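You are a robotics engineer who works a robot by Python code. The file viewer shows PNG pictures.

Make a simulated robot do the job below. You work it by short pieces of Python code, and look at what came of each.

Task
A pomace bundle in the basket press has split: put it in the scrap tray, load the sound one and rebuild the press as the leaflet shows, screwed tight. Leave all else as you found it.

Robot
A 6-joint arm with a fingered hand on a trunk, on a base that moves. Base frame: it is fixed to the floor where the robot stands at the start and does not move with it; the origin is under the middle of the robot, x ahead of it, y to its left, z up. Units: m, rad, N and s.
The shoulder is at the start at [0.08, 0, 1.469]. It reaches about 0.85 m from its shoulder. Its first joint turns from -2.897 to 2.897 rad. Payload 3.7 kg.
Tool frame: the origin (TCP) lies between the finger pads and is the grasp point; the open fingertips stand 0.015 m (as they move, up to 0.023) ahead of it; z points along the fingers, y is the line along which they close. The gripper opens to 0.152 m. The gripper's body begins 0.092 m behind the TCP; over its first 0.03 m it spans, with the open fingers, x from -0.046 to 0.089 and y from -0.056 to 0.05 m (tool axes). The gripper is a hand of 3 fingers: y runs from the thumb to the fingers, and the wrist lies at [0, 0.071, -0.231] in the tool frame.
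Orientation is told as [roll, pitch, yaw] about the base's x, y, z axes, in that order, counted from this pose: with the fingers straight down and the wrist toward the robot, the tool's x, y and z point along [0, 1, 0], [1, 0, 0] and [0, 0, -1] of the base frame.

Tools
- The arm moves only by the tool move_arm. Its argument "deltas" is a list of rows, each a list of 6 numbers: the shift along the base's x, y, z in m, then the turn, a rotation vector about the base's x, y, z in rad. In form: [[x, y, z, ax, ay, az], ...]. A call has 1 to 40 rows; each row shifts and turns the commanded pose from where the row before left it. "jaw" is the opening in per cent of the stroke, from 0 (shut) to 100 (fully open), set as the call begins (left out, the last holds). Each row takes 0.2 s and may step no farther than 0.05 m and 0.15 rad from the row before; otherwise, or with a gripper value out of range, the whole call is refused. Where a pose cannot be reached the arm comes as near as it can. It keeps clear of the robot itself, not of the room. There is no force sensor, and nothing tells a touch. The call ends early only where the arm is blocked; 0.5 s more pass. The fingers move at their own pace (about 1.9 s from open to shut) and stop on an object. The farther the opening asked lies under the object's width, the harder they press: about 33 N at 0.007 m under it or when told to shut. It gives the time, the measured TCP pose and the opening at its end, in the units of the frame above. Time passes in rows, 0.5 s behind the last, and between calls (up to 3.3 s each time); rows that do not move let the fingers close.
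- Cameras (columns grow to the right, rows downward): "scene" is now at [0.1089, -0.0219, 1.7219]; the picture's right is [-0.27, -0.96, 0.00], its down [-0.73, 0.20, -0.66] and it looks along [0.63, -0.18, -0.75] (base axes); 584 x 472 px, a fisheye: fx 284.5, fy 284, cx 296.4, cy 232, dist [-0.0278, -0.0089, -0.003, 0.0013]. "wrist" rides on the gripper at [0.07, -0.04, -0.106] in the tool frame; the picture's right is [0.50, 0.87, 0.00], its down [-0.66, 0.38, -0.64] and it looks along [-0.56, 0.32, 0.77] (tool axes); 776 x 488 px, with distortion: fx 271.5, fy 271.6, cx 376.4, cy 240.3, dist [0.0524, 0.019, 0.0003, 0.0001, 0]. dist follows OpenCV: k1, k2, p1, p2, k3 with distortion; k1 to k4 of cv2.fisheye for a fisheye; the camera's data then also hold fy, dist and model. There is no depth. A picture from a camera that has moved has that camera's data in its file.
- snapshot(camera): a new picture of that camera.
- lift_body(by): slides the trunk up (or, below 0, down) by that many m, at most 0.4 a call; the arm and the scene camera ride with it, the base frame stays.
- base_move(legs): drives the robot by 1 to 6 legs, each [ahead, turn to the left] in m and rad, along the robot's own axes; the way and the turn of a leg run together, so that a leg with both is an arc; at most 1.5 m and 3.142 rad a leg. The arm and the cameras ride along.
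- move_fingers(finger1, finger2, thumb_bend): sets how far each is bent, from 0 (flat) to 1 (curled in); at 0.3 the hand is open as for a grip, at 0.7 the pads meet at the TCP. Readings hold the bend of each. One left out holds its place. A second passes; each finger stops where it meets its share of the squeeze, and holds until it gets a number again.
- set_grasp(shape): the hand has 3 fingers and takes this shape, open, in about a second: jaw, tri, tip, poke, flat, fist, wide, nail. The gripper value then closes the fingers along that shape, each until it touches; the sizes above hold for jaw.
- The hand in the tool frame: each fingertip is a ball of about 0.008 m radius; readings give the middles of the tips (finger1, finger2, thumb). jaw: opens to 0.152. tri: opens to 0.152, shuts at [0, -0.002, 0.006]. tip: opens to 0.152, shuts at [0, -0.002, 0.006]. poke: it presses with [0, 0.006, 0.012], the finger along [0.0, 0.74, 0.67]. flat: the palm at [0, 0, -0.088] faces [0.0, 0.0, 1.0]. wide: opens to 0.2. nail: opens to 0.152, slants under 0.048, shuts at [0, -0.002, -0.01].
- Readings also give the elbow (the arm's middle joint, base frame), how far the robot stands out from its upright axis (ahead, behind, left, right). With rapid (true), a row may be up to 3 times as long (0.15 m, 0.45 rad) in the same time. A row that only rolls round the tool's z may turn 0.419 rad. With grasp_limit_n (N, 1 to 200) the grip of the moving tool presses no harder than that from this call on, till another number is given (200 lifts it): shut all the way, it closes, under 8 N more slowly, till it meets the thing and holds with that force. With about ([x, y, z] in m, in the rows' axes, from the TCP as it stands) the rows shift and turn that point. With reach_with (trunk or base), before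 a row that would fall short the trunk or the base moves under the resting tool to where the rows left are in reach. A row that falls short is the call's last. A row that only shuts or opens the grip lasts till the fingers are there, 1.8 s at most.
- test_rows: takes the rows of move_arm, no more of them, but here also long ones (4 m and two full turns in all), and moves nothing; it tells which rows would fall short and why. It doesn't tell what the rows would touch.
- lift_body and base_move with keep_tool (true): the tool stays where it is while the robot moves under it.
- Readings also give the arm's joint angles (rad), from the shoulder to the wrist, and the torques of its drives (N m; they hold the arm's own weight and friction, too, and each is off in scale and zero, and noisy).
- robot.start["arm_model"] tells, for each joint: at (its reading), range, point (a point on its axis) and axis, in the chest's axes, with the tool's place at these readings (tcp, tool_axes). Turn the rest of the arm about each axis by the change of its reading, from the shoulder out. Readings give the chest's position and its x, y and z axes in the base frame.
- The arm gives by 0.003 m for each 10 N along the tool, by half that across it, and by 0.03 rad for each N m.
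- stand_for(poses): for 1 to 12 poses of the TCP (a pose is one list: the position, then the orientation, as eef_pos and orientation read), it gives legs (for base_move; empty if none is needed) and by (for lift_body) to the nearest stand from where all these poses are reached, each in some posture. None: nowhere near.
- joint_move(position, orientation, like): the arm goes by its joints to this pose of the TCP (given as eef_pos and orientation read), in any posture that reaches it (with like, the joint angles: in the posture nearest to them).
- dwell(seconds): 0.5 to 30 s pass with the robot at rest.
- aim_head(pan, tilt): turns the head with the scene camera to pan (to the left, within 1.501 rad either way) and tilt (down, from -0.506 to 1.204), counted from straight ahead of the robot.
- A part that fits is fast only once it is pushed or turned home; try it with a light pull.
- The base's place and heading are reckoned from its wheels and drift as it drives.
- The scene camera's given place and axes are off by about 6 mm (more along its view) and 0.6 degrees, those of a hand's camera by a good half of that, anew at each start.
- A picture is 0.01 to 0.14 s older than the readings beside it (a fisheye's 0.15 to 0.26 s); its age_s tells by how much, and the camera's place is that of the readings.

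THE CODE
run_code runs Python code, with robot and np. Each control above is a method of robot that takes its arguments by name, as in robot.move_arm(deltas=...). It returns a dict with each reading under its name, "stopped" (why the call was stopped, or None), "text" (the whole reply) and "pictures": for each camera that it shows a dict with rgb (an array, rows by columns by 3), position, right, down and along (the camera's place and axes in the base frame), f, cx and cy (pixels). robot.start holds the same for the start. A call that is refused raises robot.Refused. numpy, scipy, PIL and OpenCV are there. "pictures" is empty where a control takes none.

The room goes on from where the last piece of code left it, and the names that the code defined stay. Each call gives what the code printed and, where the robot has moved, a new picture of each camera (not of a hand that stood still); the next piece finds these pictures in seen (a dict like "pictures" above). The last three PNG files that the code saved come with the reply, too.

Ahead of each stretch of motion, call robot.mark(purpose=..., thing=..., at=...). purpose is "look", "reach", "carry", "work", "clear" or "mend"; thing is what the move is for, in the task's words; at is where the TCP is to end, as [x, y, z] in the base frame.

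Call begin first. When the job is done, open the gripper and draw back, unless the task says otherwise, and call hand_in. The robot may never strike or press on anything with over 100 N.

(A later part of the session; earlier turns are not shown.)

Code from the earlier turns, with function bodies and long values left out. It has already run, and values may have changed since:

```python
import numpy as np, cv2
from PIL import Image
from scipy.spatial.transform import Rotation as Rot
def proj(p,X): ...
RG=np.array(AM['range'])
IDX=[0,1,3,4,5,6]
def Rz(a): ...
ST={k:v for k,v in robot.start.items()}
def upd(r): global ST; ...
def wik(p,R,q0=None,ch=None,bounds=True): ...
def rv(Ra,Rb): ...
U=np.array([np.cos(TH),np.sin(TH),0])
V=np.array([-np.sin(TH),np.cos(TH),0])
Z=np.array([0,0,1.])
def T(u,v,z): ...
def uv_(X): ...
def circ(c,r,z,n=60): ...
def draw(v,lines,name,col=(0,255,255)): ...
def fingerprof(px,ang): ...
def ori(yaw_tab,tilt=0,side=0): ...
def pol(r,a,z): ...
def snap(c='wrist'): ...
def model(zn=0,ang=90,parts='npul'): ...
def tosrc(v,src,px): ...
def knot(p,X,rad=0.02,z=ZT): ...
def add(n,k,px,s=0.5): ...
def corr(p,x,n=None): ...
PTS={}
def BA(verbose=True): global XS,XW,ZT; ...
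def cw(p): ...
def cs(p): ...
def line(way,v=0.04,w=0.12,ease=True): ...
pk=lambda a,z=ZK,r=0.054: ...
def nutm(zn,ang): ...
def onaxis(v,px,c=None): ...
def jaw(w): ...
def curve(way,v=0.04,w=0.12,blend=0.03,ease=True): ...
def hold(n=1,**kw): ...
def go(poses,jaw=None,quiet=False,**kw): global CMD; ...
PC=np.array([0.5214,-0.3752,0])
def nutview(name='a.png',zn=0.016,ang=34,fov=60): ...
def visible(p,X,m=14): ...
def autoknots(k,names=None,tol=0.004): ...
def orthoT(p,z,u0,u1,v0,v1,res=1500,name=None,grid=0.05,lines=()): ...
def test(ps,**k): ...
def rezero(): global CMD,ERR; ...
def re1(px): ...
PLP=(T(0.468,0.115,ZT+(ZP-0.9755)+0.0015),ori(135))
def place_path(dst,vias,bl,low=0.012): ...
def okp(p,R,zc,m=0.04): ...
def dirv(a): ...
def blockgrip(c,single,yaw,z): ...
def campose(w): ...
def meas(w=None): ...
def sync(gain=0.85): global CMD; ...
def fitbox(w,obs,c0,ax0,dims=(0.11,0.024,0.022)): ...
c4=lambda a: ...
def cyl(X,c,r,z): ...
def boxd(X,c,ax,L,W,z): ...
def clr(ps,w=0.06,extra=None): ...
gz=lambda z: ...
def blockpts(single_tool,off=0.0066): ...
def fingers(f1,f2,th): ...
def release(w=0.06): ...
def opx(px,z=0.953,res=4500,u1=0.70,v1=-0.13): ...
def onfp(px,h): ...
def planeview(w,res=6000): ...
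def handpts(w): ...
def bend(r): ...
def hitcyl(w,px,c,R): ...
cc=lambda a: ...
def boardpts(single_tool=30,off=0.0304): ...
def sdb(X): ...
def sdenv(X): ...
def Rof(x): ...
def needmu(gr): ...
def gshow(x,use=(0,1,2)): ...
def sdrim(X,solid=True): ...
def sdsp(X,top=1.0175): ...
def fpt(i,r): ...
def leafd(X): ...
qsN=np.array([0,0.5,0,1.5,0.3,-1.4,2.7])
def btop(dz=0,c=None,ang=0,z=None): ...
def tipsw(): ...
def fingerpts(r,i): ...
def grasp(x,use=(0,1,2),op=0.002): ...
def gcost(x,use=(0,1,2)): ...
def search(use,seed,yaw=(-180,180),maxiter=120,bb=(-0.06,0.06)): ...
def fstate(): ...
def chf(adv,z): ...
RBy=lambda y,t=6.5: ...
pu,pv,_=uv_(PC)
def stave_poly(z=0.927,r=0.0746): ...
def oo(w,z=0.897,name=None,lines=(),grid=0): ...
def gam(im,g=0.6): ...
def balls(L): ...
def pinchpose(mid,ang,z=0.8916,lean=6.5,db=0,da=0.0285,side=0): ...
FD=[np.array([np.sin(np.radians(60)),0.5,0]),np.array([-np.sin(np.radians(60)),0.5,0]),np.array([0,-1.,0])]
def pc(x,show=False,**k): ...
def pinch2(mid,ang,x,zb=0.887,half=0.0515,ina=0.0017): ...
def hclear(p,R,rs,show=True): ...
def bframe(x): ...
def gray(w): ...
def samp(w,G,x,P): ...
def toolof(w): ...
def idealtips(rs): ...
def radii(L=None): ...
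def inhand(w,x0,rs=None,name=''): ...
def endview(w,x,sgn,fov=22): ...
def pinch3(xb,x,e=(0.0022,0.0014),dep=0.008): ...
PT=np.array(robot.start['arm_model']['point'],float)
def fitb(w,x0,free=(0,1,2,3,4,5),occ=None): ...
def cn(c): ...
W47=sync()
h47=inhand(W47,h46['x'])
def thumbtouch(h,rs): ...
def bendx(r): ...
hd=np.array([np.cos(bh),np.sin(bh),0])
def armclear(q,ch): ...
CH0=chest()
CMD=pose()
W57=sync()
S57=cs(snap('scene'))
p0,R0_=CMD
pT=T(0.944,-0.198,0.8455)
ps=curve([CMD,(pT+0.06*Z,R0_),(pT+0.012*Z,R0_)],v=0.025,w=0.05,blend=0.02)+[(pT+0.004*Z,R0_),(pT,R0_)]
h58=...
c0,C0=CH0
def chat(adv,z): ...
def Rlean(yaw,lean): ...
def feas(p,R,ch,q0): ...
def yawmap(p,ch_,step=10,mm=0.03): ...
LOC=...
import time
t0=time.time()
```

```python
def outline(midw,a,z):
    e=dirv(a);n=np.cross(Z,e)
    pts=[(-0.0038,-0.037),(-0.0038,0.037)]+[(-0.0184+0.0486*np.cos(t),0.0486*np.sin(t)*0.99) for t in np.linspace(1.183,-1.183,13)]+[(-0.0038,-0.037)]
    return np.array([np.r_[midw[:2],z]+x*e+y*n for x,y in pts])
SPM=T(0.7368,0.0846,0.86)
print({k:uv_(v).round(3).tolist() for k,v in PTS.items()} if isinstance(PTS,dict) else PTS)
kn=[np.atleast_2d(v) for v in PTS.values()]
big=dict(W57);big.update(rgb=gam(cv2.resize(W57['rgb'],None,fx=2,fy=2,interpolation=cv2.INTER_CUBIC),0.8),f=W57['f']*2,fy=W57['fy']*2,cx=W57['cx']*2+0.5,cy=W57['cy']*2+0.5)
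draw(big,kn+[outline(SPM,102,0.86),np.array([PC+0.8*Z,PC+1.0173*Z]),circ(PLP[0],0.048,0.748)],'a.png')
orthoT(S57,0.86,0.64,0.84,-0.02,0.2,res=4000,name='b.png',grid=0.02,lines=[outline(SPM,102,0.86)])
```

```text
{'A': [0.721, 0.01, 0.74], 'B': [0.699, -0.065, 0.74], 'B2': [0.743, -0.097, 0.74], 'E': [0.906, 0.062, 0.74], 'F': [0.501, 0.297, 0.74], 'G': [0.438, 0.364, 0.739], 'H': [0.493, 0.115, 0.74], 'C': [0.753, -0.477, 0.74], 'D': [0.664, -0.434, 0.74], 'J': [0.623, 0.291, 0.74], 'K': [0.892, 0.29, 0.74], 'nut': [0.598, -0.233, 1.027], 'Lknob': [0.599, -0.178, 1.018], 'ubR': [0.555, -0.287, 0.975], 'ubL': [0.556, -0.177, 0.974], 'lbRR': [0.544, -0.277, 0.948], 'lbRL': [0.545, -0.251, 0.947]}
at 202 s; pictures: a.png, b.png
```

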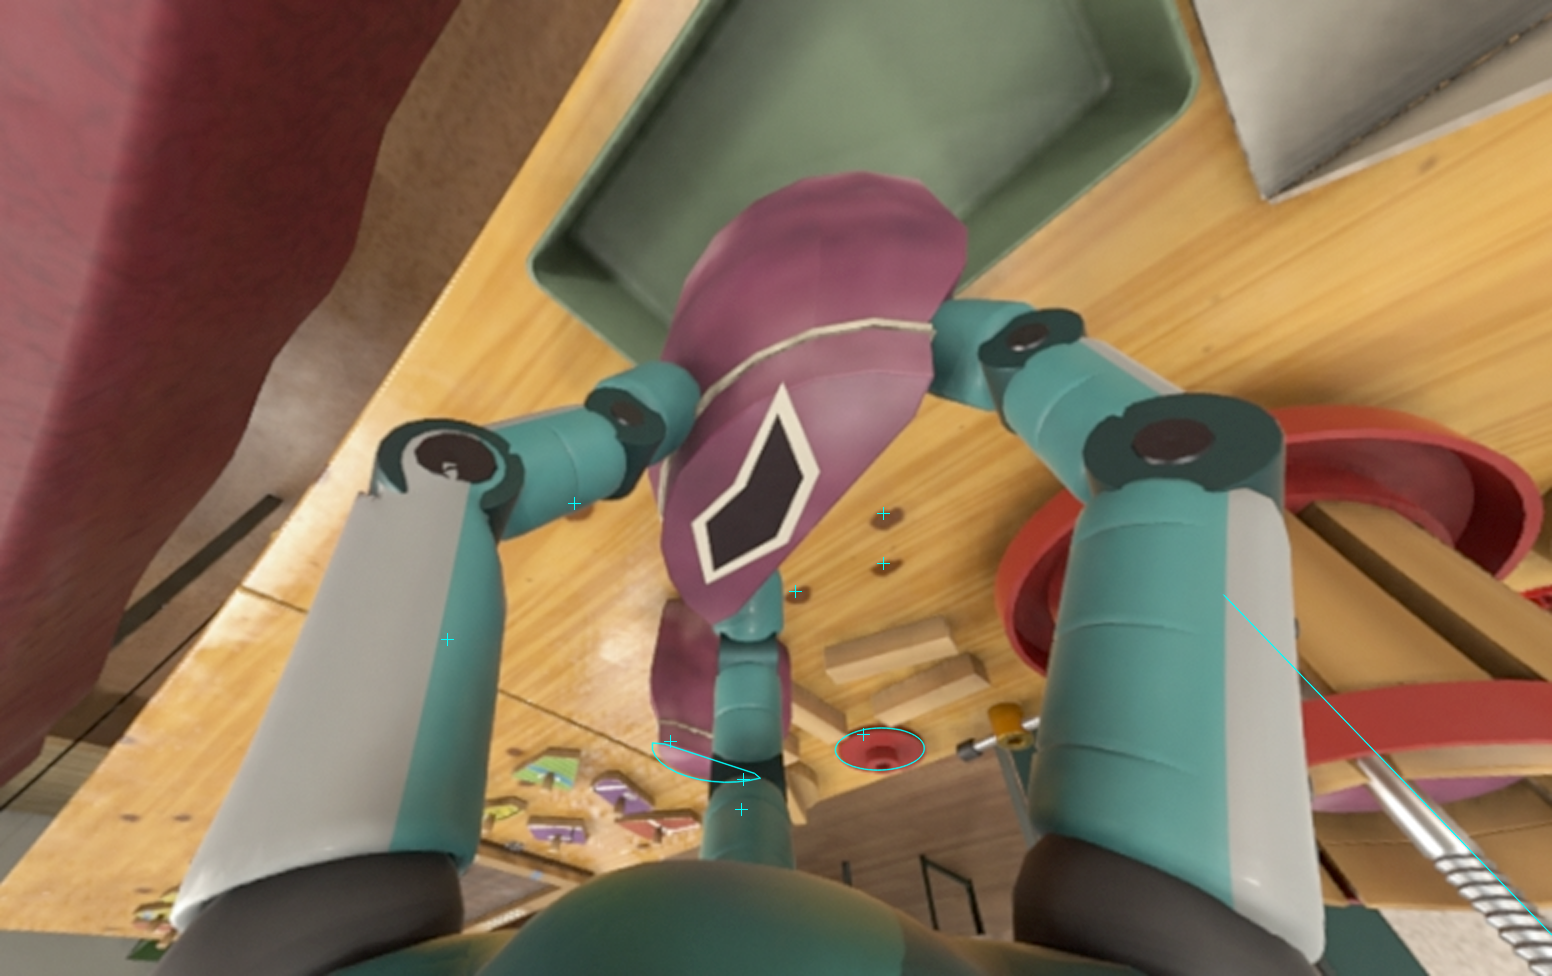

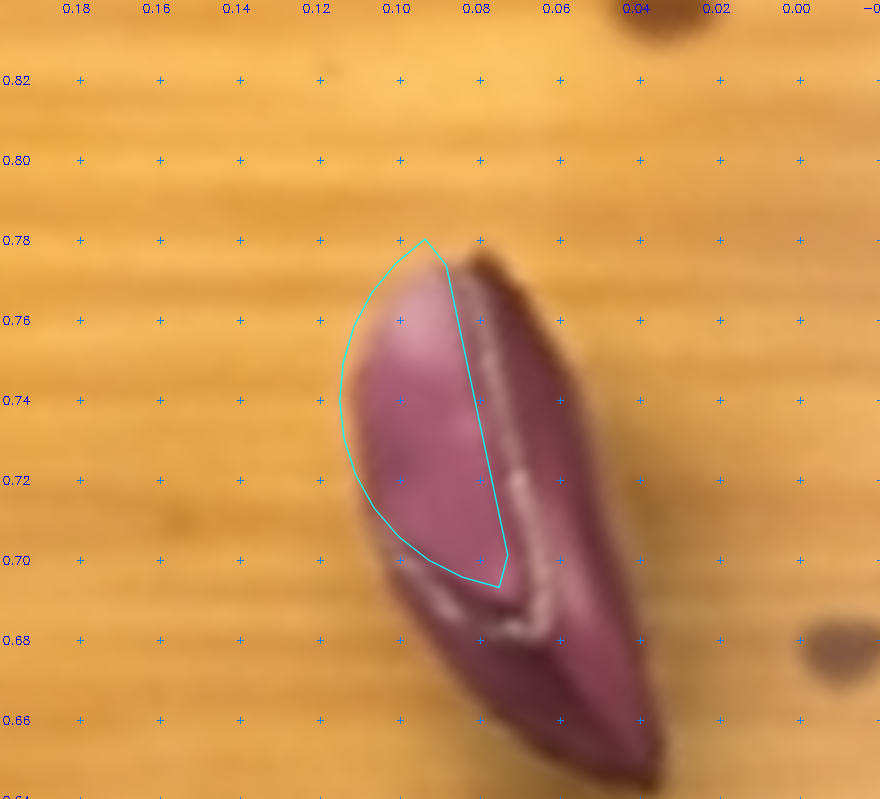

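```python
robot.mark(purpose='clear',thing='split pomace bundle',at=(CMD[0]+0.055*Z).round(4).tolist())
upd(robot.move_arm(deltas=[[0]*6],jaw=jaw(0.114)));fstate()
W59=sync();h59=inhand(W59,h58['x'],name='released')
SPM=T(0.733,0.083,0.861)
hovS=(SPM+0.029*dirv(102)+0.03*Z,Rlean(282,3))
p0,R0_=CMD
ps=curve([CMD,(p0+0.065*Z,R0_),(hovS[0]+0.03*Z,hovS[1]),hovS],v=0.042,w=0.14,blend=[0.03,0.02])
for p,R in ps: print(uv_(p).round(3),end=' ')
if radii().min()>0.04 and test(ps):
    robot.mark(purpose='reach',thing='sound pomace bundle',at=(hovS[0]-0.035*Z).round(4).tolist())
    go(ps);fstate();W60=sync()
    orthoT(W60,0.861,0.665,0.80,0.04,0.15,res=7000,name='a.png',grid=0.01,lines=[outline(SPM,102,0.861)])
```

```text
t 204.3 r [0.0656 0.0666 0.0652] z [0.0056 0.0059 0.0061] [0.4, 0.4, 0.39] tq [-0.15, 15.78, 0.58, 3.51, 0.34, 0.48, 0.02]
[[0.3277, -0.0284, 0.8425], [0.2966, 0.0812, 0.8423]]
released [330.5  30.6 864.9] [15.4  0.1 -0.5] res 0.040 balls [[-19.6, -56.4, -25.3], [-19.6, 58.2, -24.8], [78.6, -0.0, -22.3]] e at touch [-17.4 -16.3] r touch [0.0612 0.0601]
[ 0.942 -0.198  0.868] [ 0.937 -0.191  0.906] [ 0.918 -0.164  0.913] [ 0.899 -0.136  0.914] [ 0.88  -0.108  0.915] [ 0.861 -0.081  0.916] [ 0.841 -0.053  0.916] [ 0.822 -0.026  0.917] [0.803 0.002 0.918] [0.784 0.03  0.919] [0.765 0.057 0.919] [0.746 0.085 0.92 ] [0.727 0.111 0.911] [0.727 0.111 0.891] 14 rows; every row is in reach | q end [-0.79  0.29  0.    1.57  0.63 -1.66  1.92] ikerr 0.0000 margin 0.286
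t 207.6 uv [0.7261 0.1109 0.8936] err mm [-1.  -0.2  2.6] mrad [1. 1. 3.] w 0.1176 q [-0.789, 0.288, 0.0, 1.571, 0.632, -1.67, 1.923] chest 1.403 tq [0.43, 10.1, 0.51, 3.6, 0.78, 0.28, 0.01]
t 207.6 r [0.0656 0.0666 0.0652] z [0.0056 0.0059 0.0061] [0.4, 0.4, 0.39] tq [0.43, 10.1, 0.51, 3.6, 0.78, 0.28, 0.01]
[[0.1907, 0.3235, 0.8871], [0.0796, 0.2984, 0.8869]]
at 208 s; pictures: scene, wrist, a.png
```

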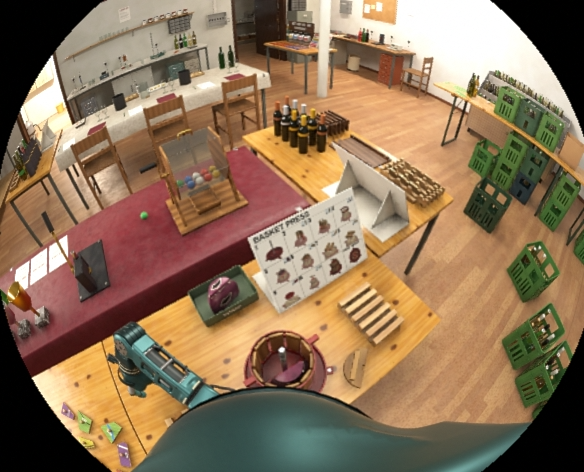

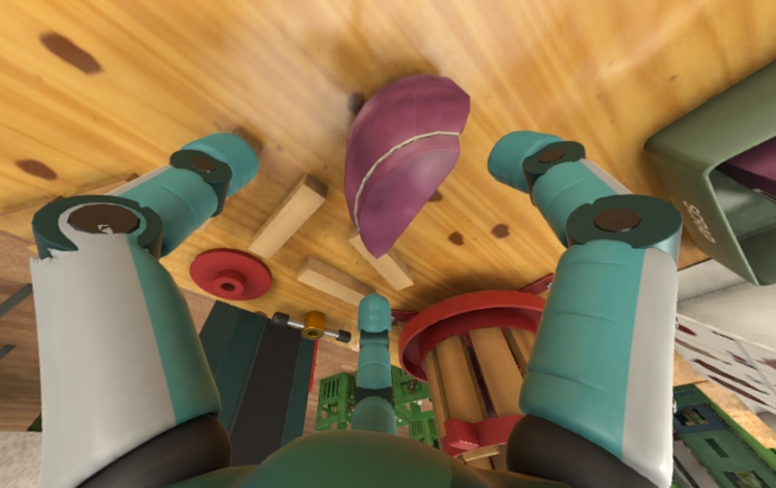

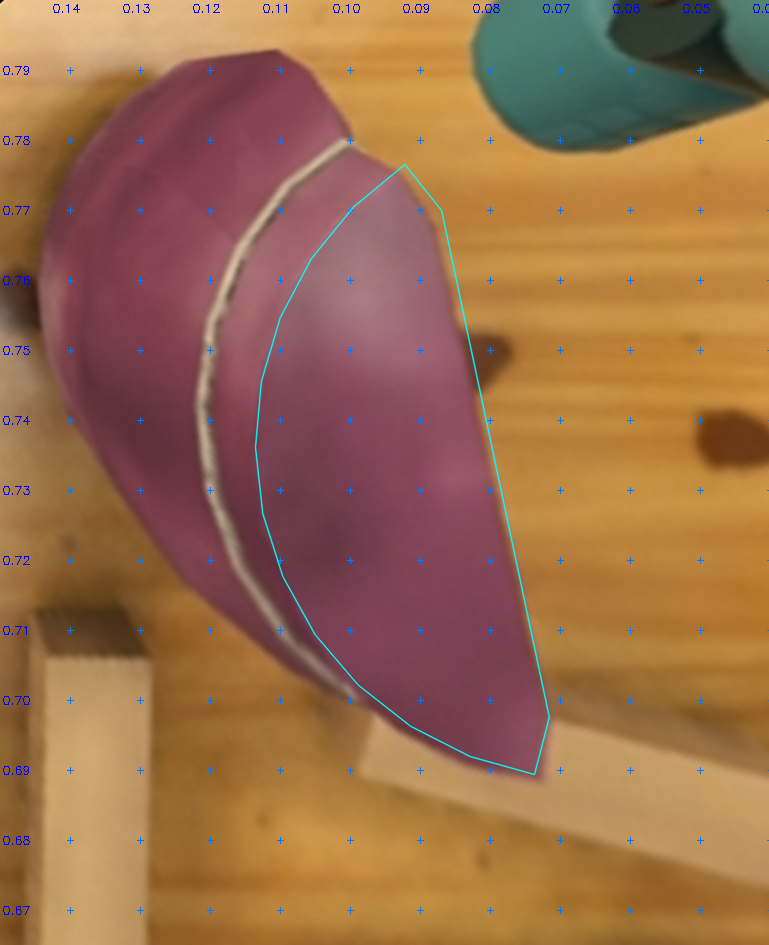

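```python
xs=np.array([0.732-pu,0.0826-pv,0.861,np.radians(103.0),0,0])
pG,RG_,rsG=pinch3(xs,[0,4.5,0],e=(0.0005,0.0005),dep=0.011);print(uv_(pG).round(4),rsG.round(4))
ps=line([CMD,(pG+0.006*Z,RG_)],v=0.016,w=0.05)+[(pG-0.0005*Z,RG_)]
go(ps);W61=sync();print(uv_(CMD[0]-pG).round(4),np.degrees(rv(CMD[1],RG_)).round(2))
def bortho(w,x,name,res=9000,rs=None):
    o,Rb=bframe(x);e_,n_=np.meshgrid(0.045-np.arange(int(0.065*res))/res,0.07-np.arange(int(0.14*res))/res,indexing='ij')
    X=o+e_[...,None]*Rb[:,0]+n_[...,None]*Rb[:,1];m=proj(w,X.reshape(-1,3)).reshape(*e_.shape,2).astype(np.float32)
    im=np.ascontiguousarray(gam(cv2.remap(w['rgb'],m[...,0],m[...,1],cv2.INTER_CUBIC),0.7))
    P=(outline(np.zeros(3),0,0)@np.c_[U,V]);px=lambda P:np.round(np.c_[(0.07-P[:,1])*res,(0.045-P[:,0])*res]*8).astype(np.int32)
    for q in P[[0,1,2,-2,8]]: cv2.drawMarker(im,tuple(int(v) for v in px(q[None])[0]//8),(0,255,255),0,14,1)
    p,R=toolof(w);rs=radii() if rs is None else rs;tb=(p+idealtips(rs)@R.T-o)@Rb;D=np.array(FD)@R.T@Rb
    et=[tb[i,0]+D[i,0]*((-1,1)[i]*0.054-tb[i,1])/D[i,1] for i in (0,1)];rt=[rs[i]+((-1,1)[i]*0.054-tb[i,1])/D[i,1] for i in (0,1)]
    h=dict(tb=tb,D=D,rt=np.array(rt));h['th']=thumbtouch(h,rs)
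    print('balls',(tb*1e3).round(1).tolist(),'e at n=54',(np.array(et)*1e3).round(1),'r',np.round(rt,4),'thumb touch %.4f'%h['th'])
    Image.fromarray(im).save(name);return h
h61=bortho(W61,xs,'a.png')
bortho(W47,h47['x'],'b.png',rs=np.array([0.0547,0.0666,0.0578]))
```

```text
[0.725  0.113  0.8538] [0.0606 0.0606]
t 209.2 uv [0.7267 0.1128 0.8533] err mm [ 1.6 -0.6 -0. ] mrad [-1. -3. -7.] w 0.1176 q [-0.81, 0.283, 0.0, 1.433, 0.597, -1.552, 1.847] chest 1.403 tq [-0.6, 10.16, 0.56, 3.62, 0.63, 0.25, 0.04]
[ 0.0011  0.0002 -0.0006] [-0.    0.14  0.35]
balls [[-2.4, -57.9, -11.3], [-2.1, 56.6, -11.6], [95.7, -1.8, -19.1]] e at n=54 [-0.1 -0.6] r [0.0611 0.0636] thumb touch 0.0098
balls [[1.1, -52.4, -9.5], [1.0, 52.8, -9.7], [88.7, -9.8, -13.8]] e at n=54 [0.1 0.5] r [0.0566 0.0679] thumb touch 0.0084
at 209 s; pictures: scene, wrist, a.png, b.png
```

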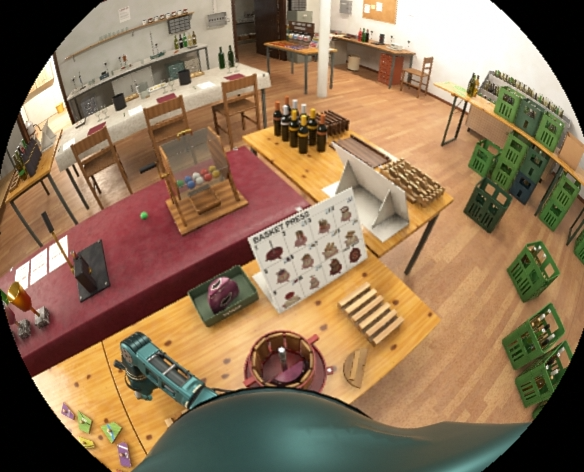

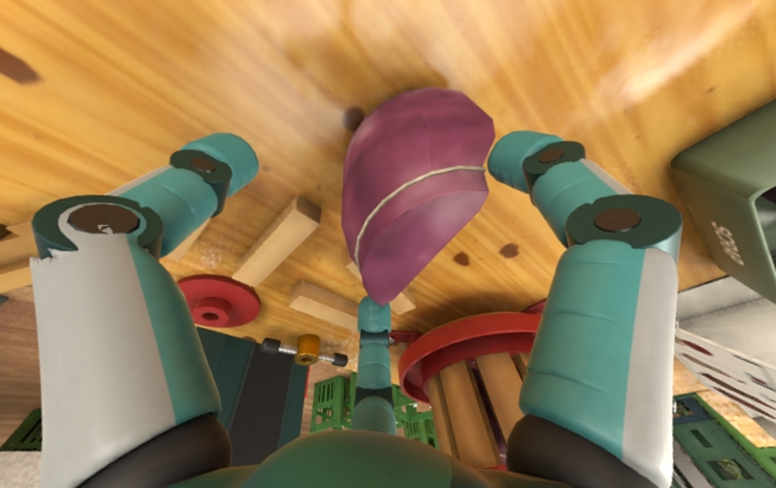

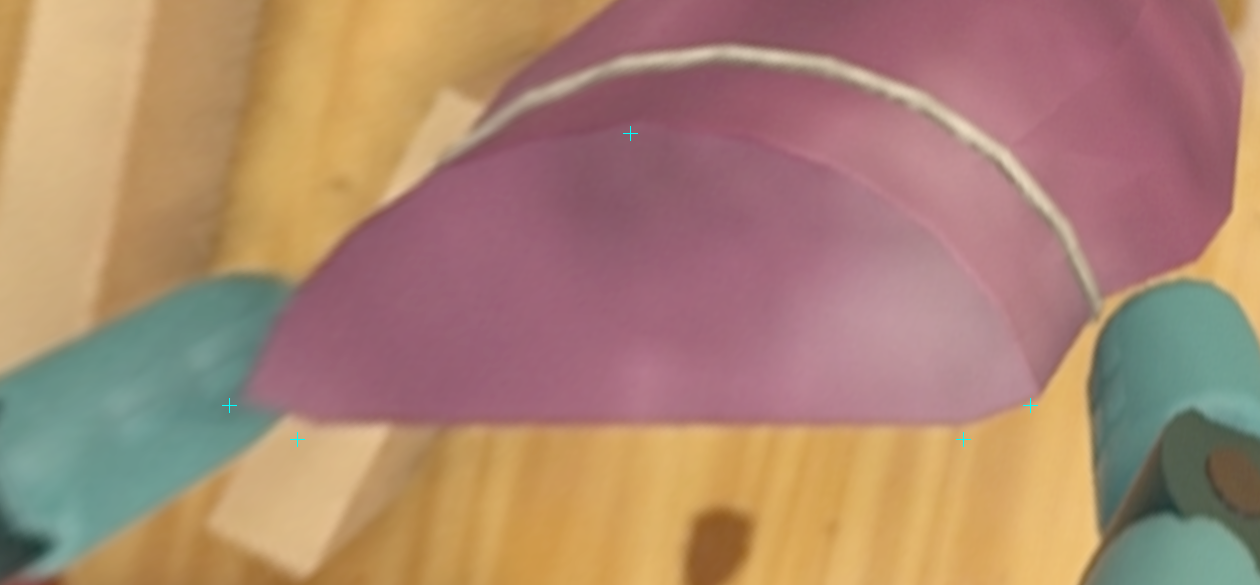

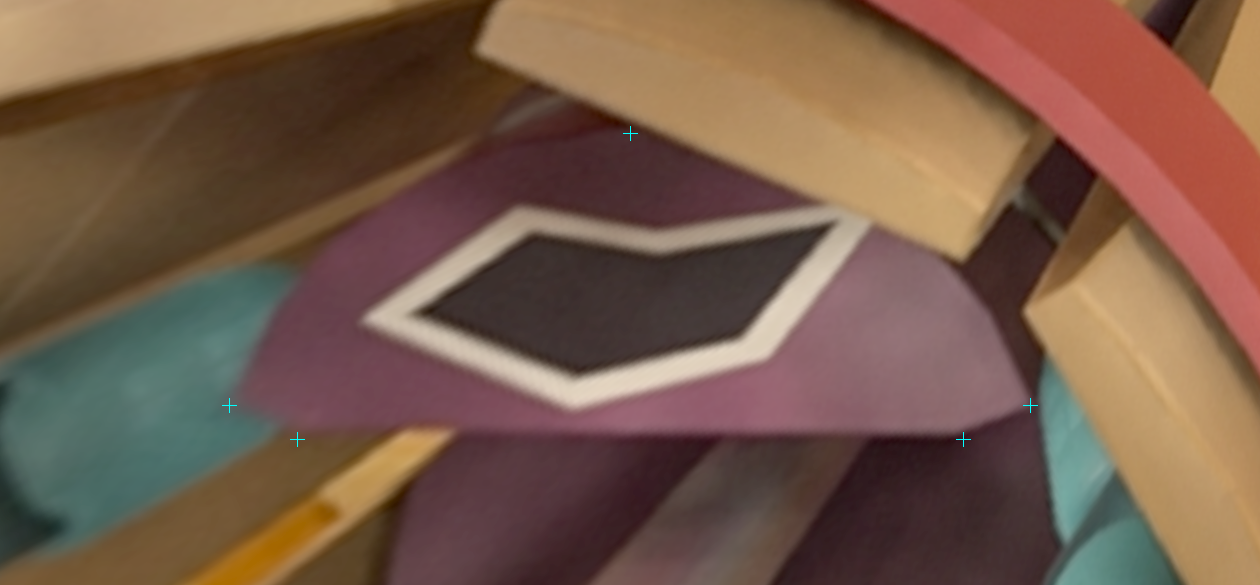

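```python
xs=np.array([*(xs[:2]+0.00075*np.array([np.cos(xs[3]),np.sin(xs[3])])-0.001*np.array([-np.sin(xs[3]),np.cos(xs[3])])),0.861,xs[3]+np.radians(0.2),0,0])
piv=CMD[0]+CMD[1]@idealtips(radii())[:2].mean(0);dR=Rz(np.radians(0.75))
go([(piv+dR@(CMD[0]-piv)+0.0011*dirv(103),dR@CMD[1])])
W62=sync();h62=bortho(W62,xs,'a.png')
```

```text
t 209.7 uv [0.7248 0.114  0.8521] err mm [-0.6 -0.  -1.1] mrad [ 0. -1. -2.] w 0.1176 q [-0.812, 0.283, 0.0, 1.433, 0.599, -1.555, 1.838] chest 1.403 tq [-0.83, 10.56, 0.49, 3.71, 0.75, 0.13, -0.05]
balls [[-2.0, -56.3, -12.1], [-2.7, 58.2, -12.5], [95.6, 0.7, -20.1]] e at n=54 [-0.7 -0.3] r [0.063  0.0617] thumb touch 0.0101
at 210 s; pictures: scene, wrist, a.png
```

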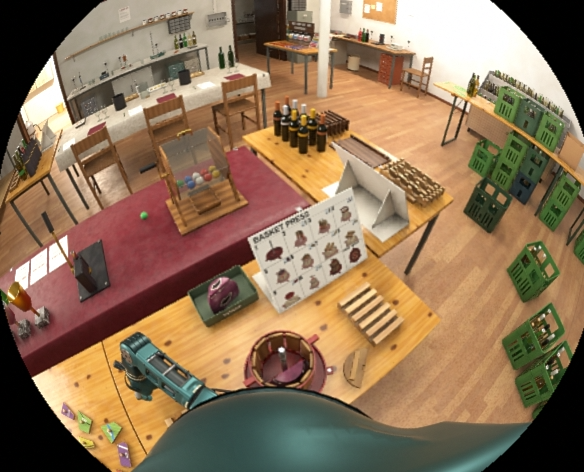

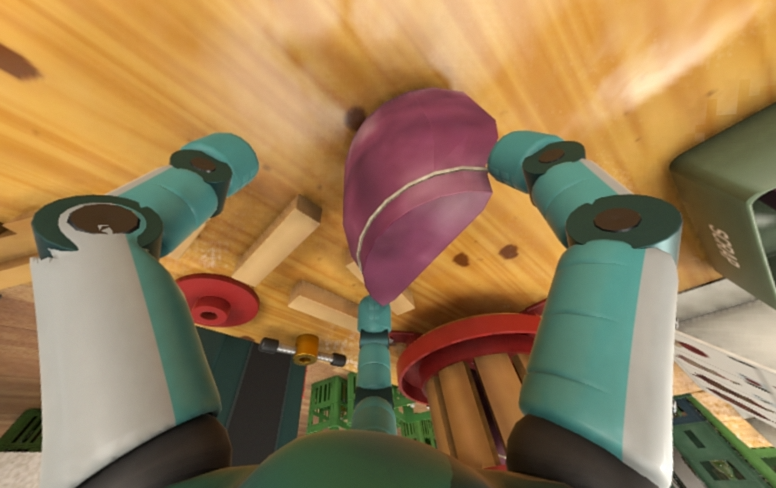

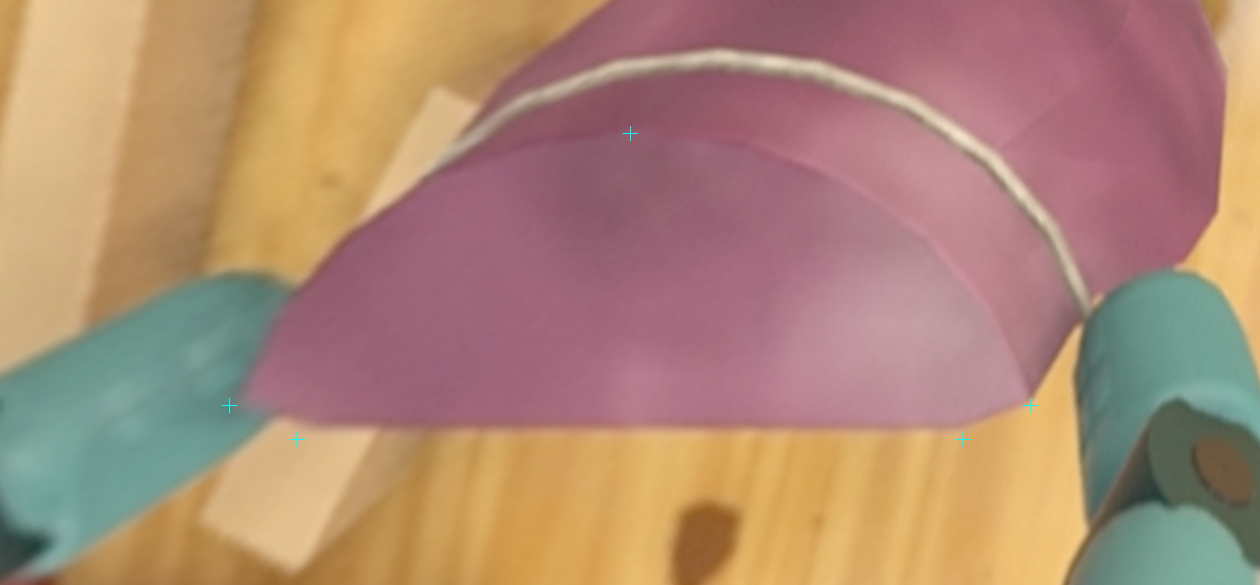

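```python
fingers(bend(0.0625),bend(0.0610),bend(0.0088))
W63=sync();h63=bortho(W63,xs,'a.png')
fingers(bend(0.051),bend(0.050),None) if False else upd(robot.move_fingers(finger1=bend(0.051),finger2=bend(0.050)));fstate()
W64=sync();h64=bortho(W64,xs,'b.png')
```

```text
t 210.9 tips r [0.0645 0.0618 0.0109] z [0.0054 0.0058 0.0069] bend [0.41, 0.42, 0.69] w 0.055
balls [[-1.3, -54.7, -12.2], [-0.3, 54.6, -12.6], [41.5, 1.3, -15.8]] e at n=54 [-0.8  0. ] r [0.0637 0.061 ] thumb touch 0.0100
t 211.8 r [0.06   0.061  0.0109] z [0.0057 0.0053 0.0069] [0.43, 0.43, 0.69] tq [-1.17, 9.43, 0.54, 3.39, 1.05, -0.07, 0.18]
[[0.1834, 0.329, 0.8491], [0.0812, 0.3044, 0.8492]]
balls [[0.4, -51.9, -11.3], [-0.5, 52.9, -11.7], [41.0, 0.2, -14.8]] e at n=54 [-0.8 -1.1] r [0.0624 0.0623] thumb touch 0.0104
at 212 s; pictures: scene, wrist, a.png, b.png
```

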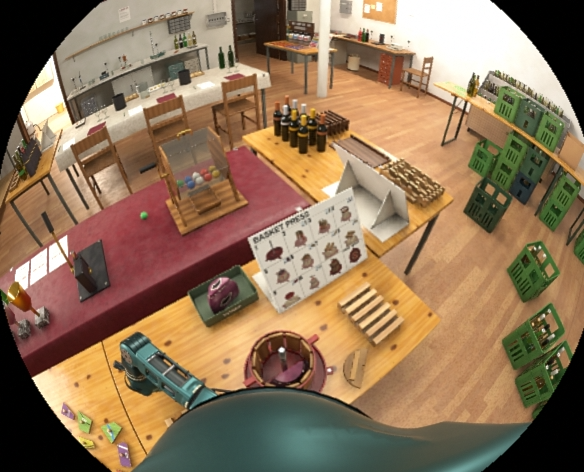

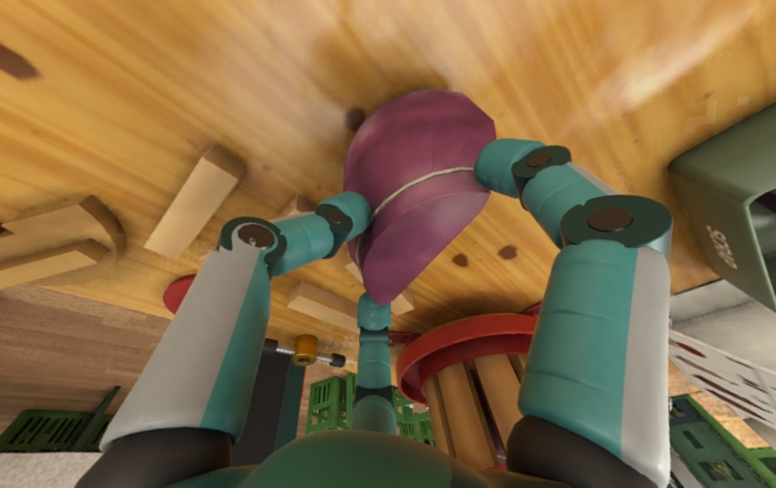

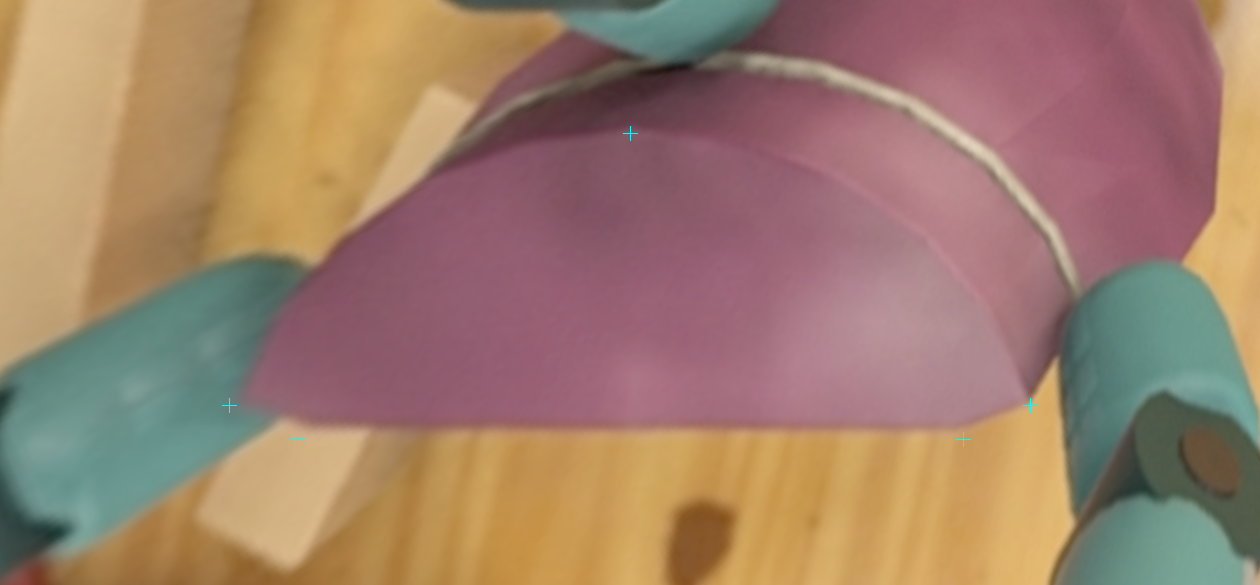

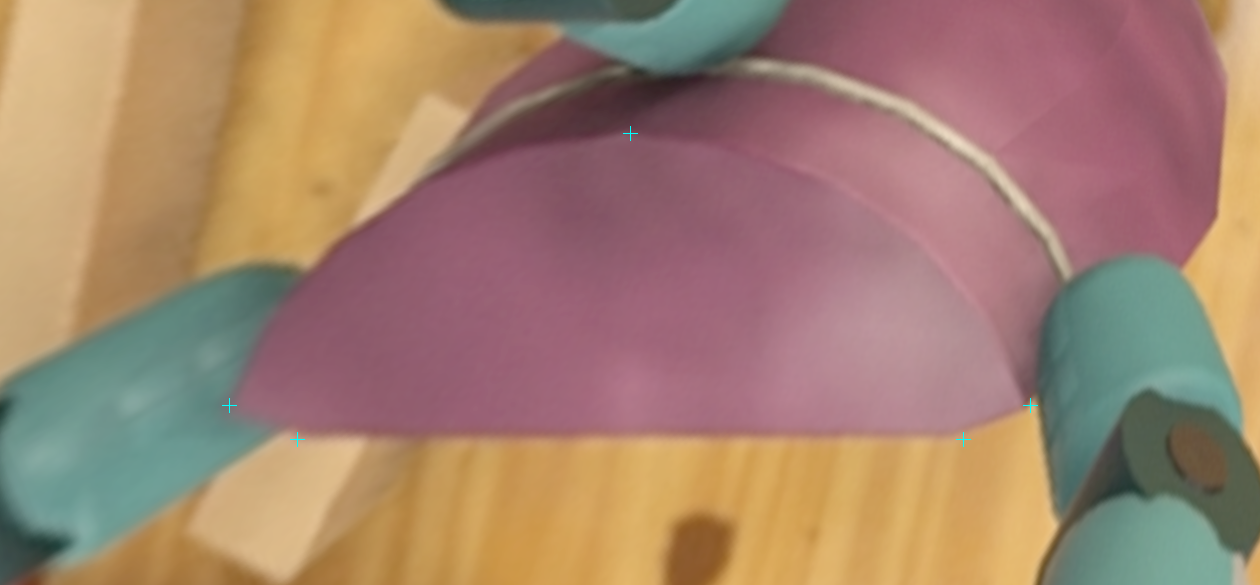

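```python
upd(robot.move_fingers(thumb_bend=0.711));fstate();print(ST['fingertips'])
W65=sync();h65=bortho(W65,xs,'a.png')
```

```text
t 212.7 r [0.06   0.0596 0.0071] z [0.0057 0.0057 0.005 ] [0.43, 0.43, 0.7] tq [-1.26, 9.71, 0.52, 2.93, 1.0, -0.23, 0.24]
[[0.1843, 0.3287, 0.8501], [0.0833, 0.305, 0.8496]]
[[0.052, 0.0299, 0.0057], [-0.0518, 0.0295, 0.0057], [-0.0005, -0.0071, 0.005]]
balls [[1.3, -51.9, -11.1], [1.1, 51.7, -11.6], [38.1, 0.2, -14.3]] e at n=54 [ 0.1 -0.3] r [0.0624 0.0623] thumb touch 0.0095
at 213 s; pictures: scene, wrist, a.png
```

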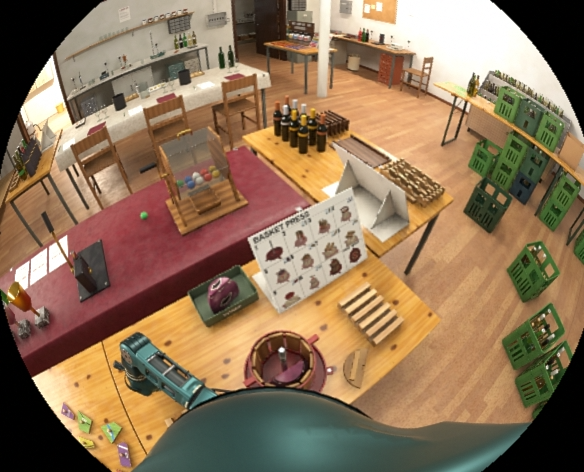

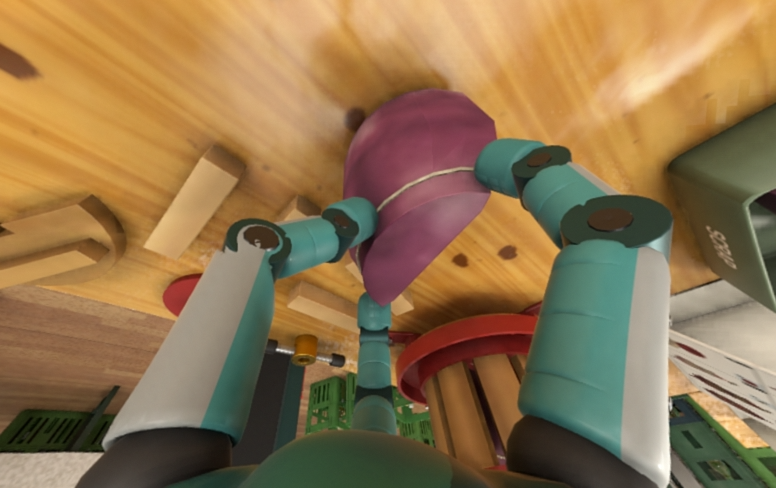

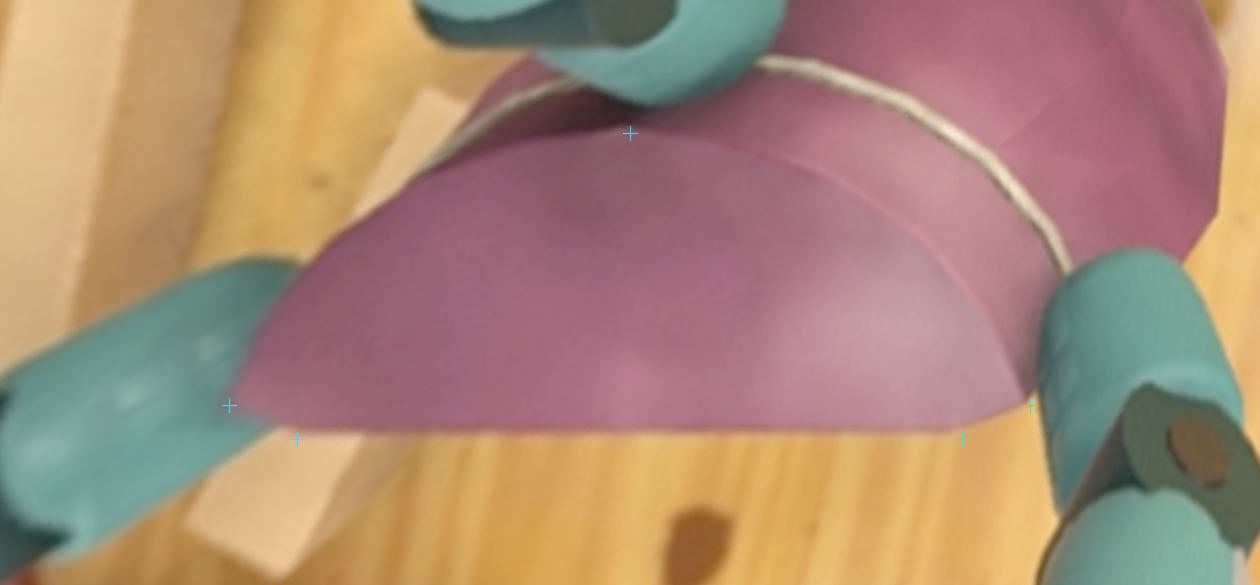

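```python
p0,R0_=CMD
o_,Rb_=bframe(xs);INH=(R0_.T@(o_-p0),R0_.T@Rb_);print(INH[0].round(4))
def posefor(o,yaw,tilt=0):
    Rb=Rot.from_rotvec(np.radians(tilt)*dirv(yaw+90)).as_matrix()@np.c_[dirv(yaw),dirv(yaw+90),Z];R=Rb@INH[1].T;return o-R@INH[0],R
m1=posefor(T(0.83,-0.045,0.985),42)
ps=[(p0+0.003*Z,R0_),(p0+0.010*Z,R0_)]+curve([(p0+0.010*Z,R0_),(p0+0.06*Z,R0_),m1],v=0.03,w=0.11,blend=0.03)
if test(ps):
    robot.mark(purpose='carry',thing='sound pomace bundle',at=(PC+0.053*U+0.89*Z).round(4).tolist())
    go(ps);fstate();W66=sync()
def inpic(w,name):
    p,R=toolof(w);o=p+R@INH[0];Rb=R@INH[1];yaw=np.arctan2(Rb[:,0]@V,Rb[:,0]@U);R1=np.c_[dirv(np.degrees(yaw)),dirv(np.degrees(yaw)+90),Z];t=rv(R1,Rb)
    return bortho(w,np.r_[uv_(o-PC),yaw,t@U,t@V],name)
inpic(W66,'a.png')
def crop(w): return gam(cv2.resize(w['rgb'][70:340,310:530],None,fx=3,fy=3,interpolation=cv2.INTER_CUBIC),0.7)
Image.fromarray(np.hstack([crop(W65),crop(W66)])).save('b.png')
```

```text
[ 0.0001  0.0319 -0.0051]
14 rows; every row is in reach | q end [-0.47  0.47  0.    1.61  0.34 -1.55  2.61] ikerr 0.0000 margin 0.290
t 216.0 uv [ 0.8521 -0.023   0.9756] err mm [-0.8  1.1 -1.8] mrad [ 2.  1. -3.] w 0.0467 q [-0.478, 0.469, 0.0, 1.611, 0.335, -1.552, 2.618] chest 1.403 tq [0.39, 15.8, 0.47, 4.29, 0.27, 0.6, 0.01]
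t 216.0 r [0.0581 0.0609 0.0059] z [0.0075 0.0065 0.0036] [0.44, 0.42, 0.69] tq [0.39, 15.8, 0.47, 4.29, 0.27, 0.6, 0.01]
[[0.2653, 0.1515, 0.9726], [0.1961, 0.2268, 0.9731]]
balls [[2.1, -50.2, -11.2], [0.3, 52.8, -11.6], [36.7, 0.2, -14.2]] e at n=54 [-0.  -0.4] r [0.0624 0.0623] thumb touch 0.0096
at 216 s; pictures: scene, wrist, a.png, b.png
```

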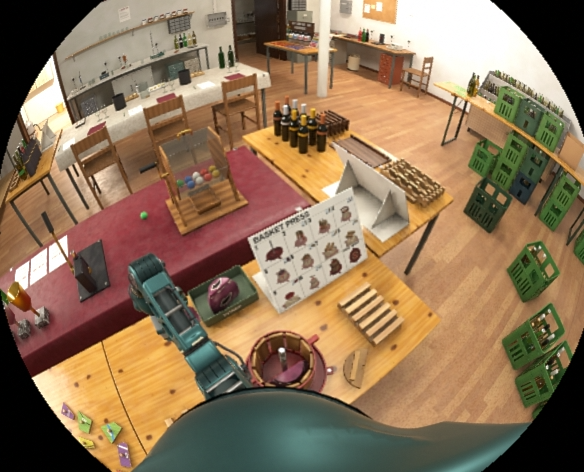

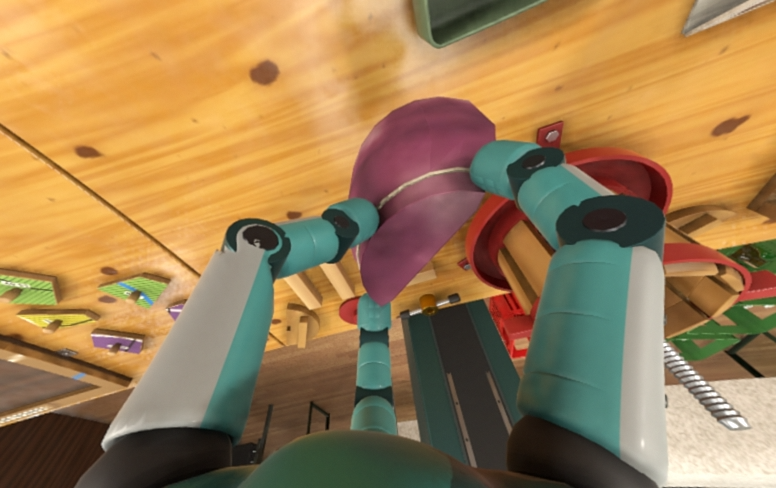

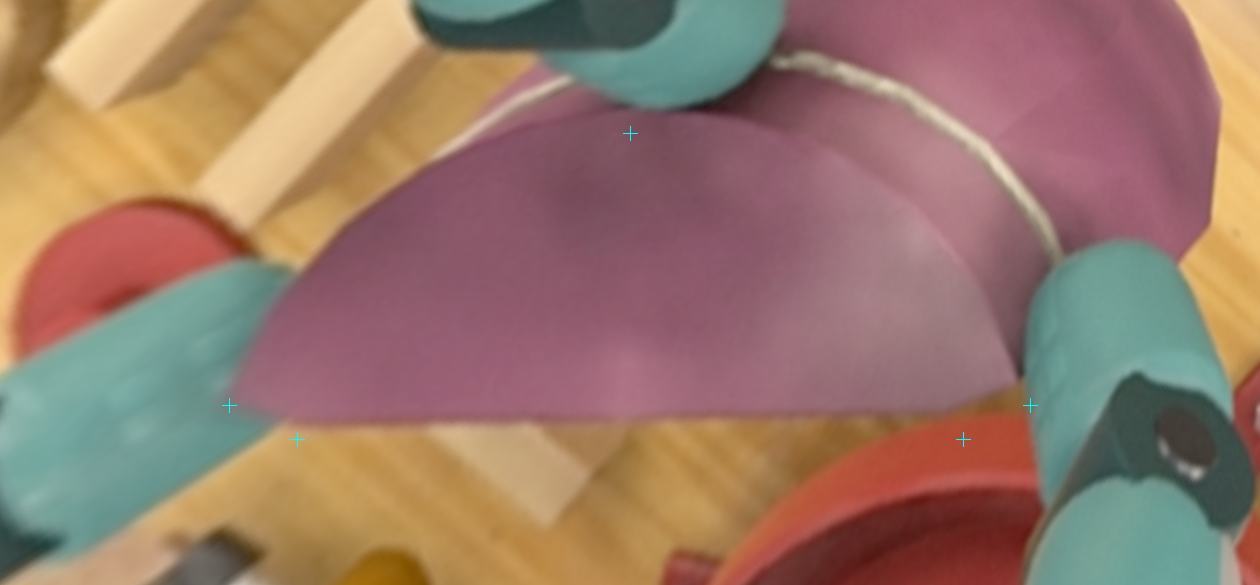

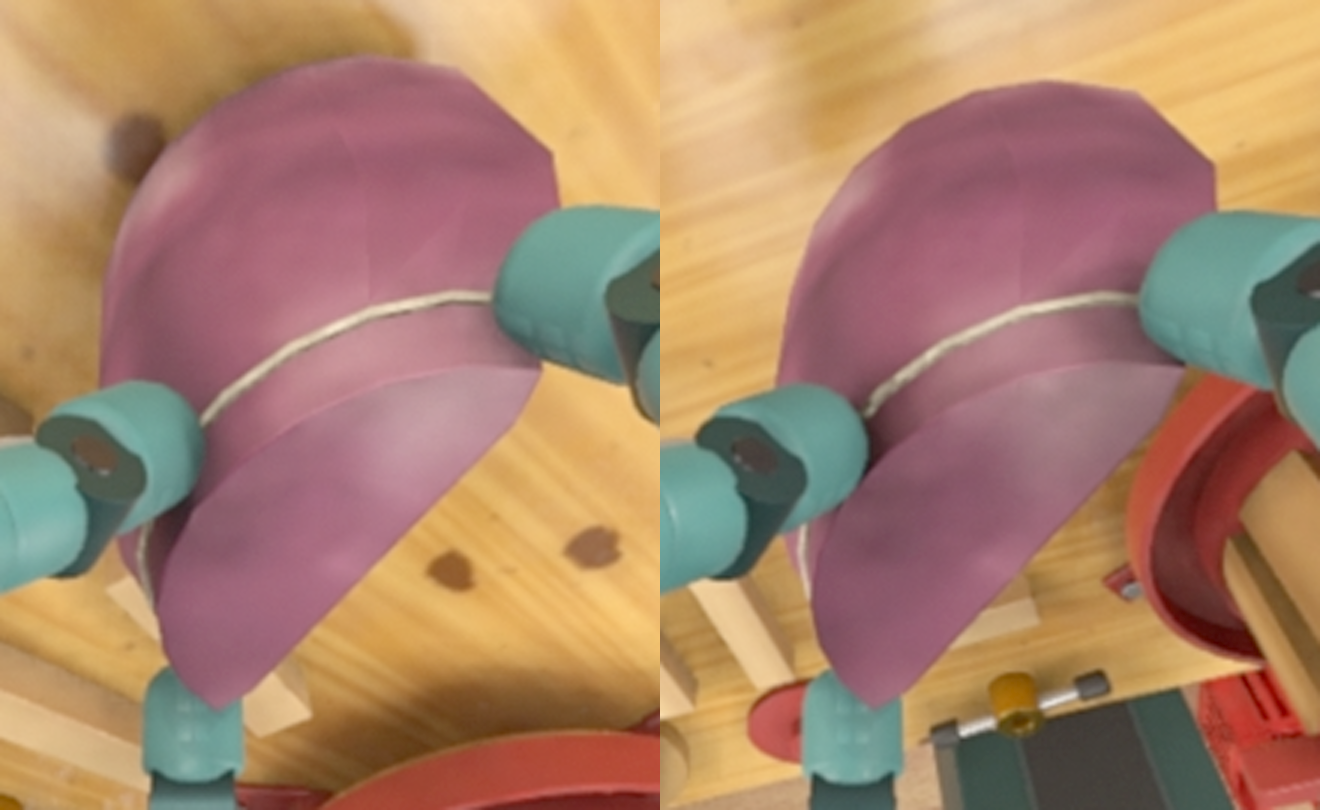

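```python
def crop2(w,x0=310,y0=60,s=4,W=220,H=260): return gam(cv2.resize(w['rgb'][y0:y0+H,x0:x0+W],None,fx=s,fy=s,interpolation=cv2.INTER_CUBIC),0.7)
Image.fromarray(np.hstack([crop2(W60),crop2(W61)])).save('a.png')
Image.fromarray(np.hstack([crop2(W65),crop2(W66)])).save('b.png')
```

```text
at 216 s; pictures: a.png, b.png
```

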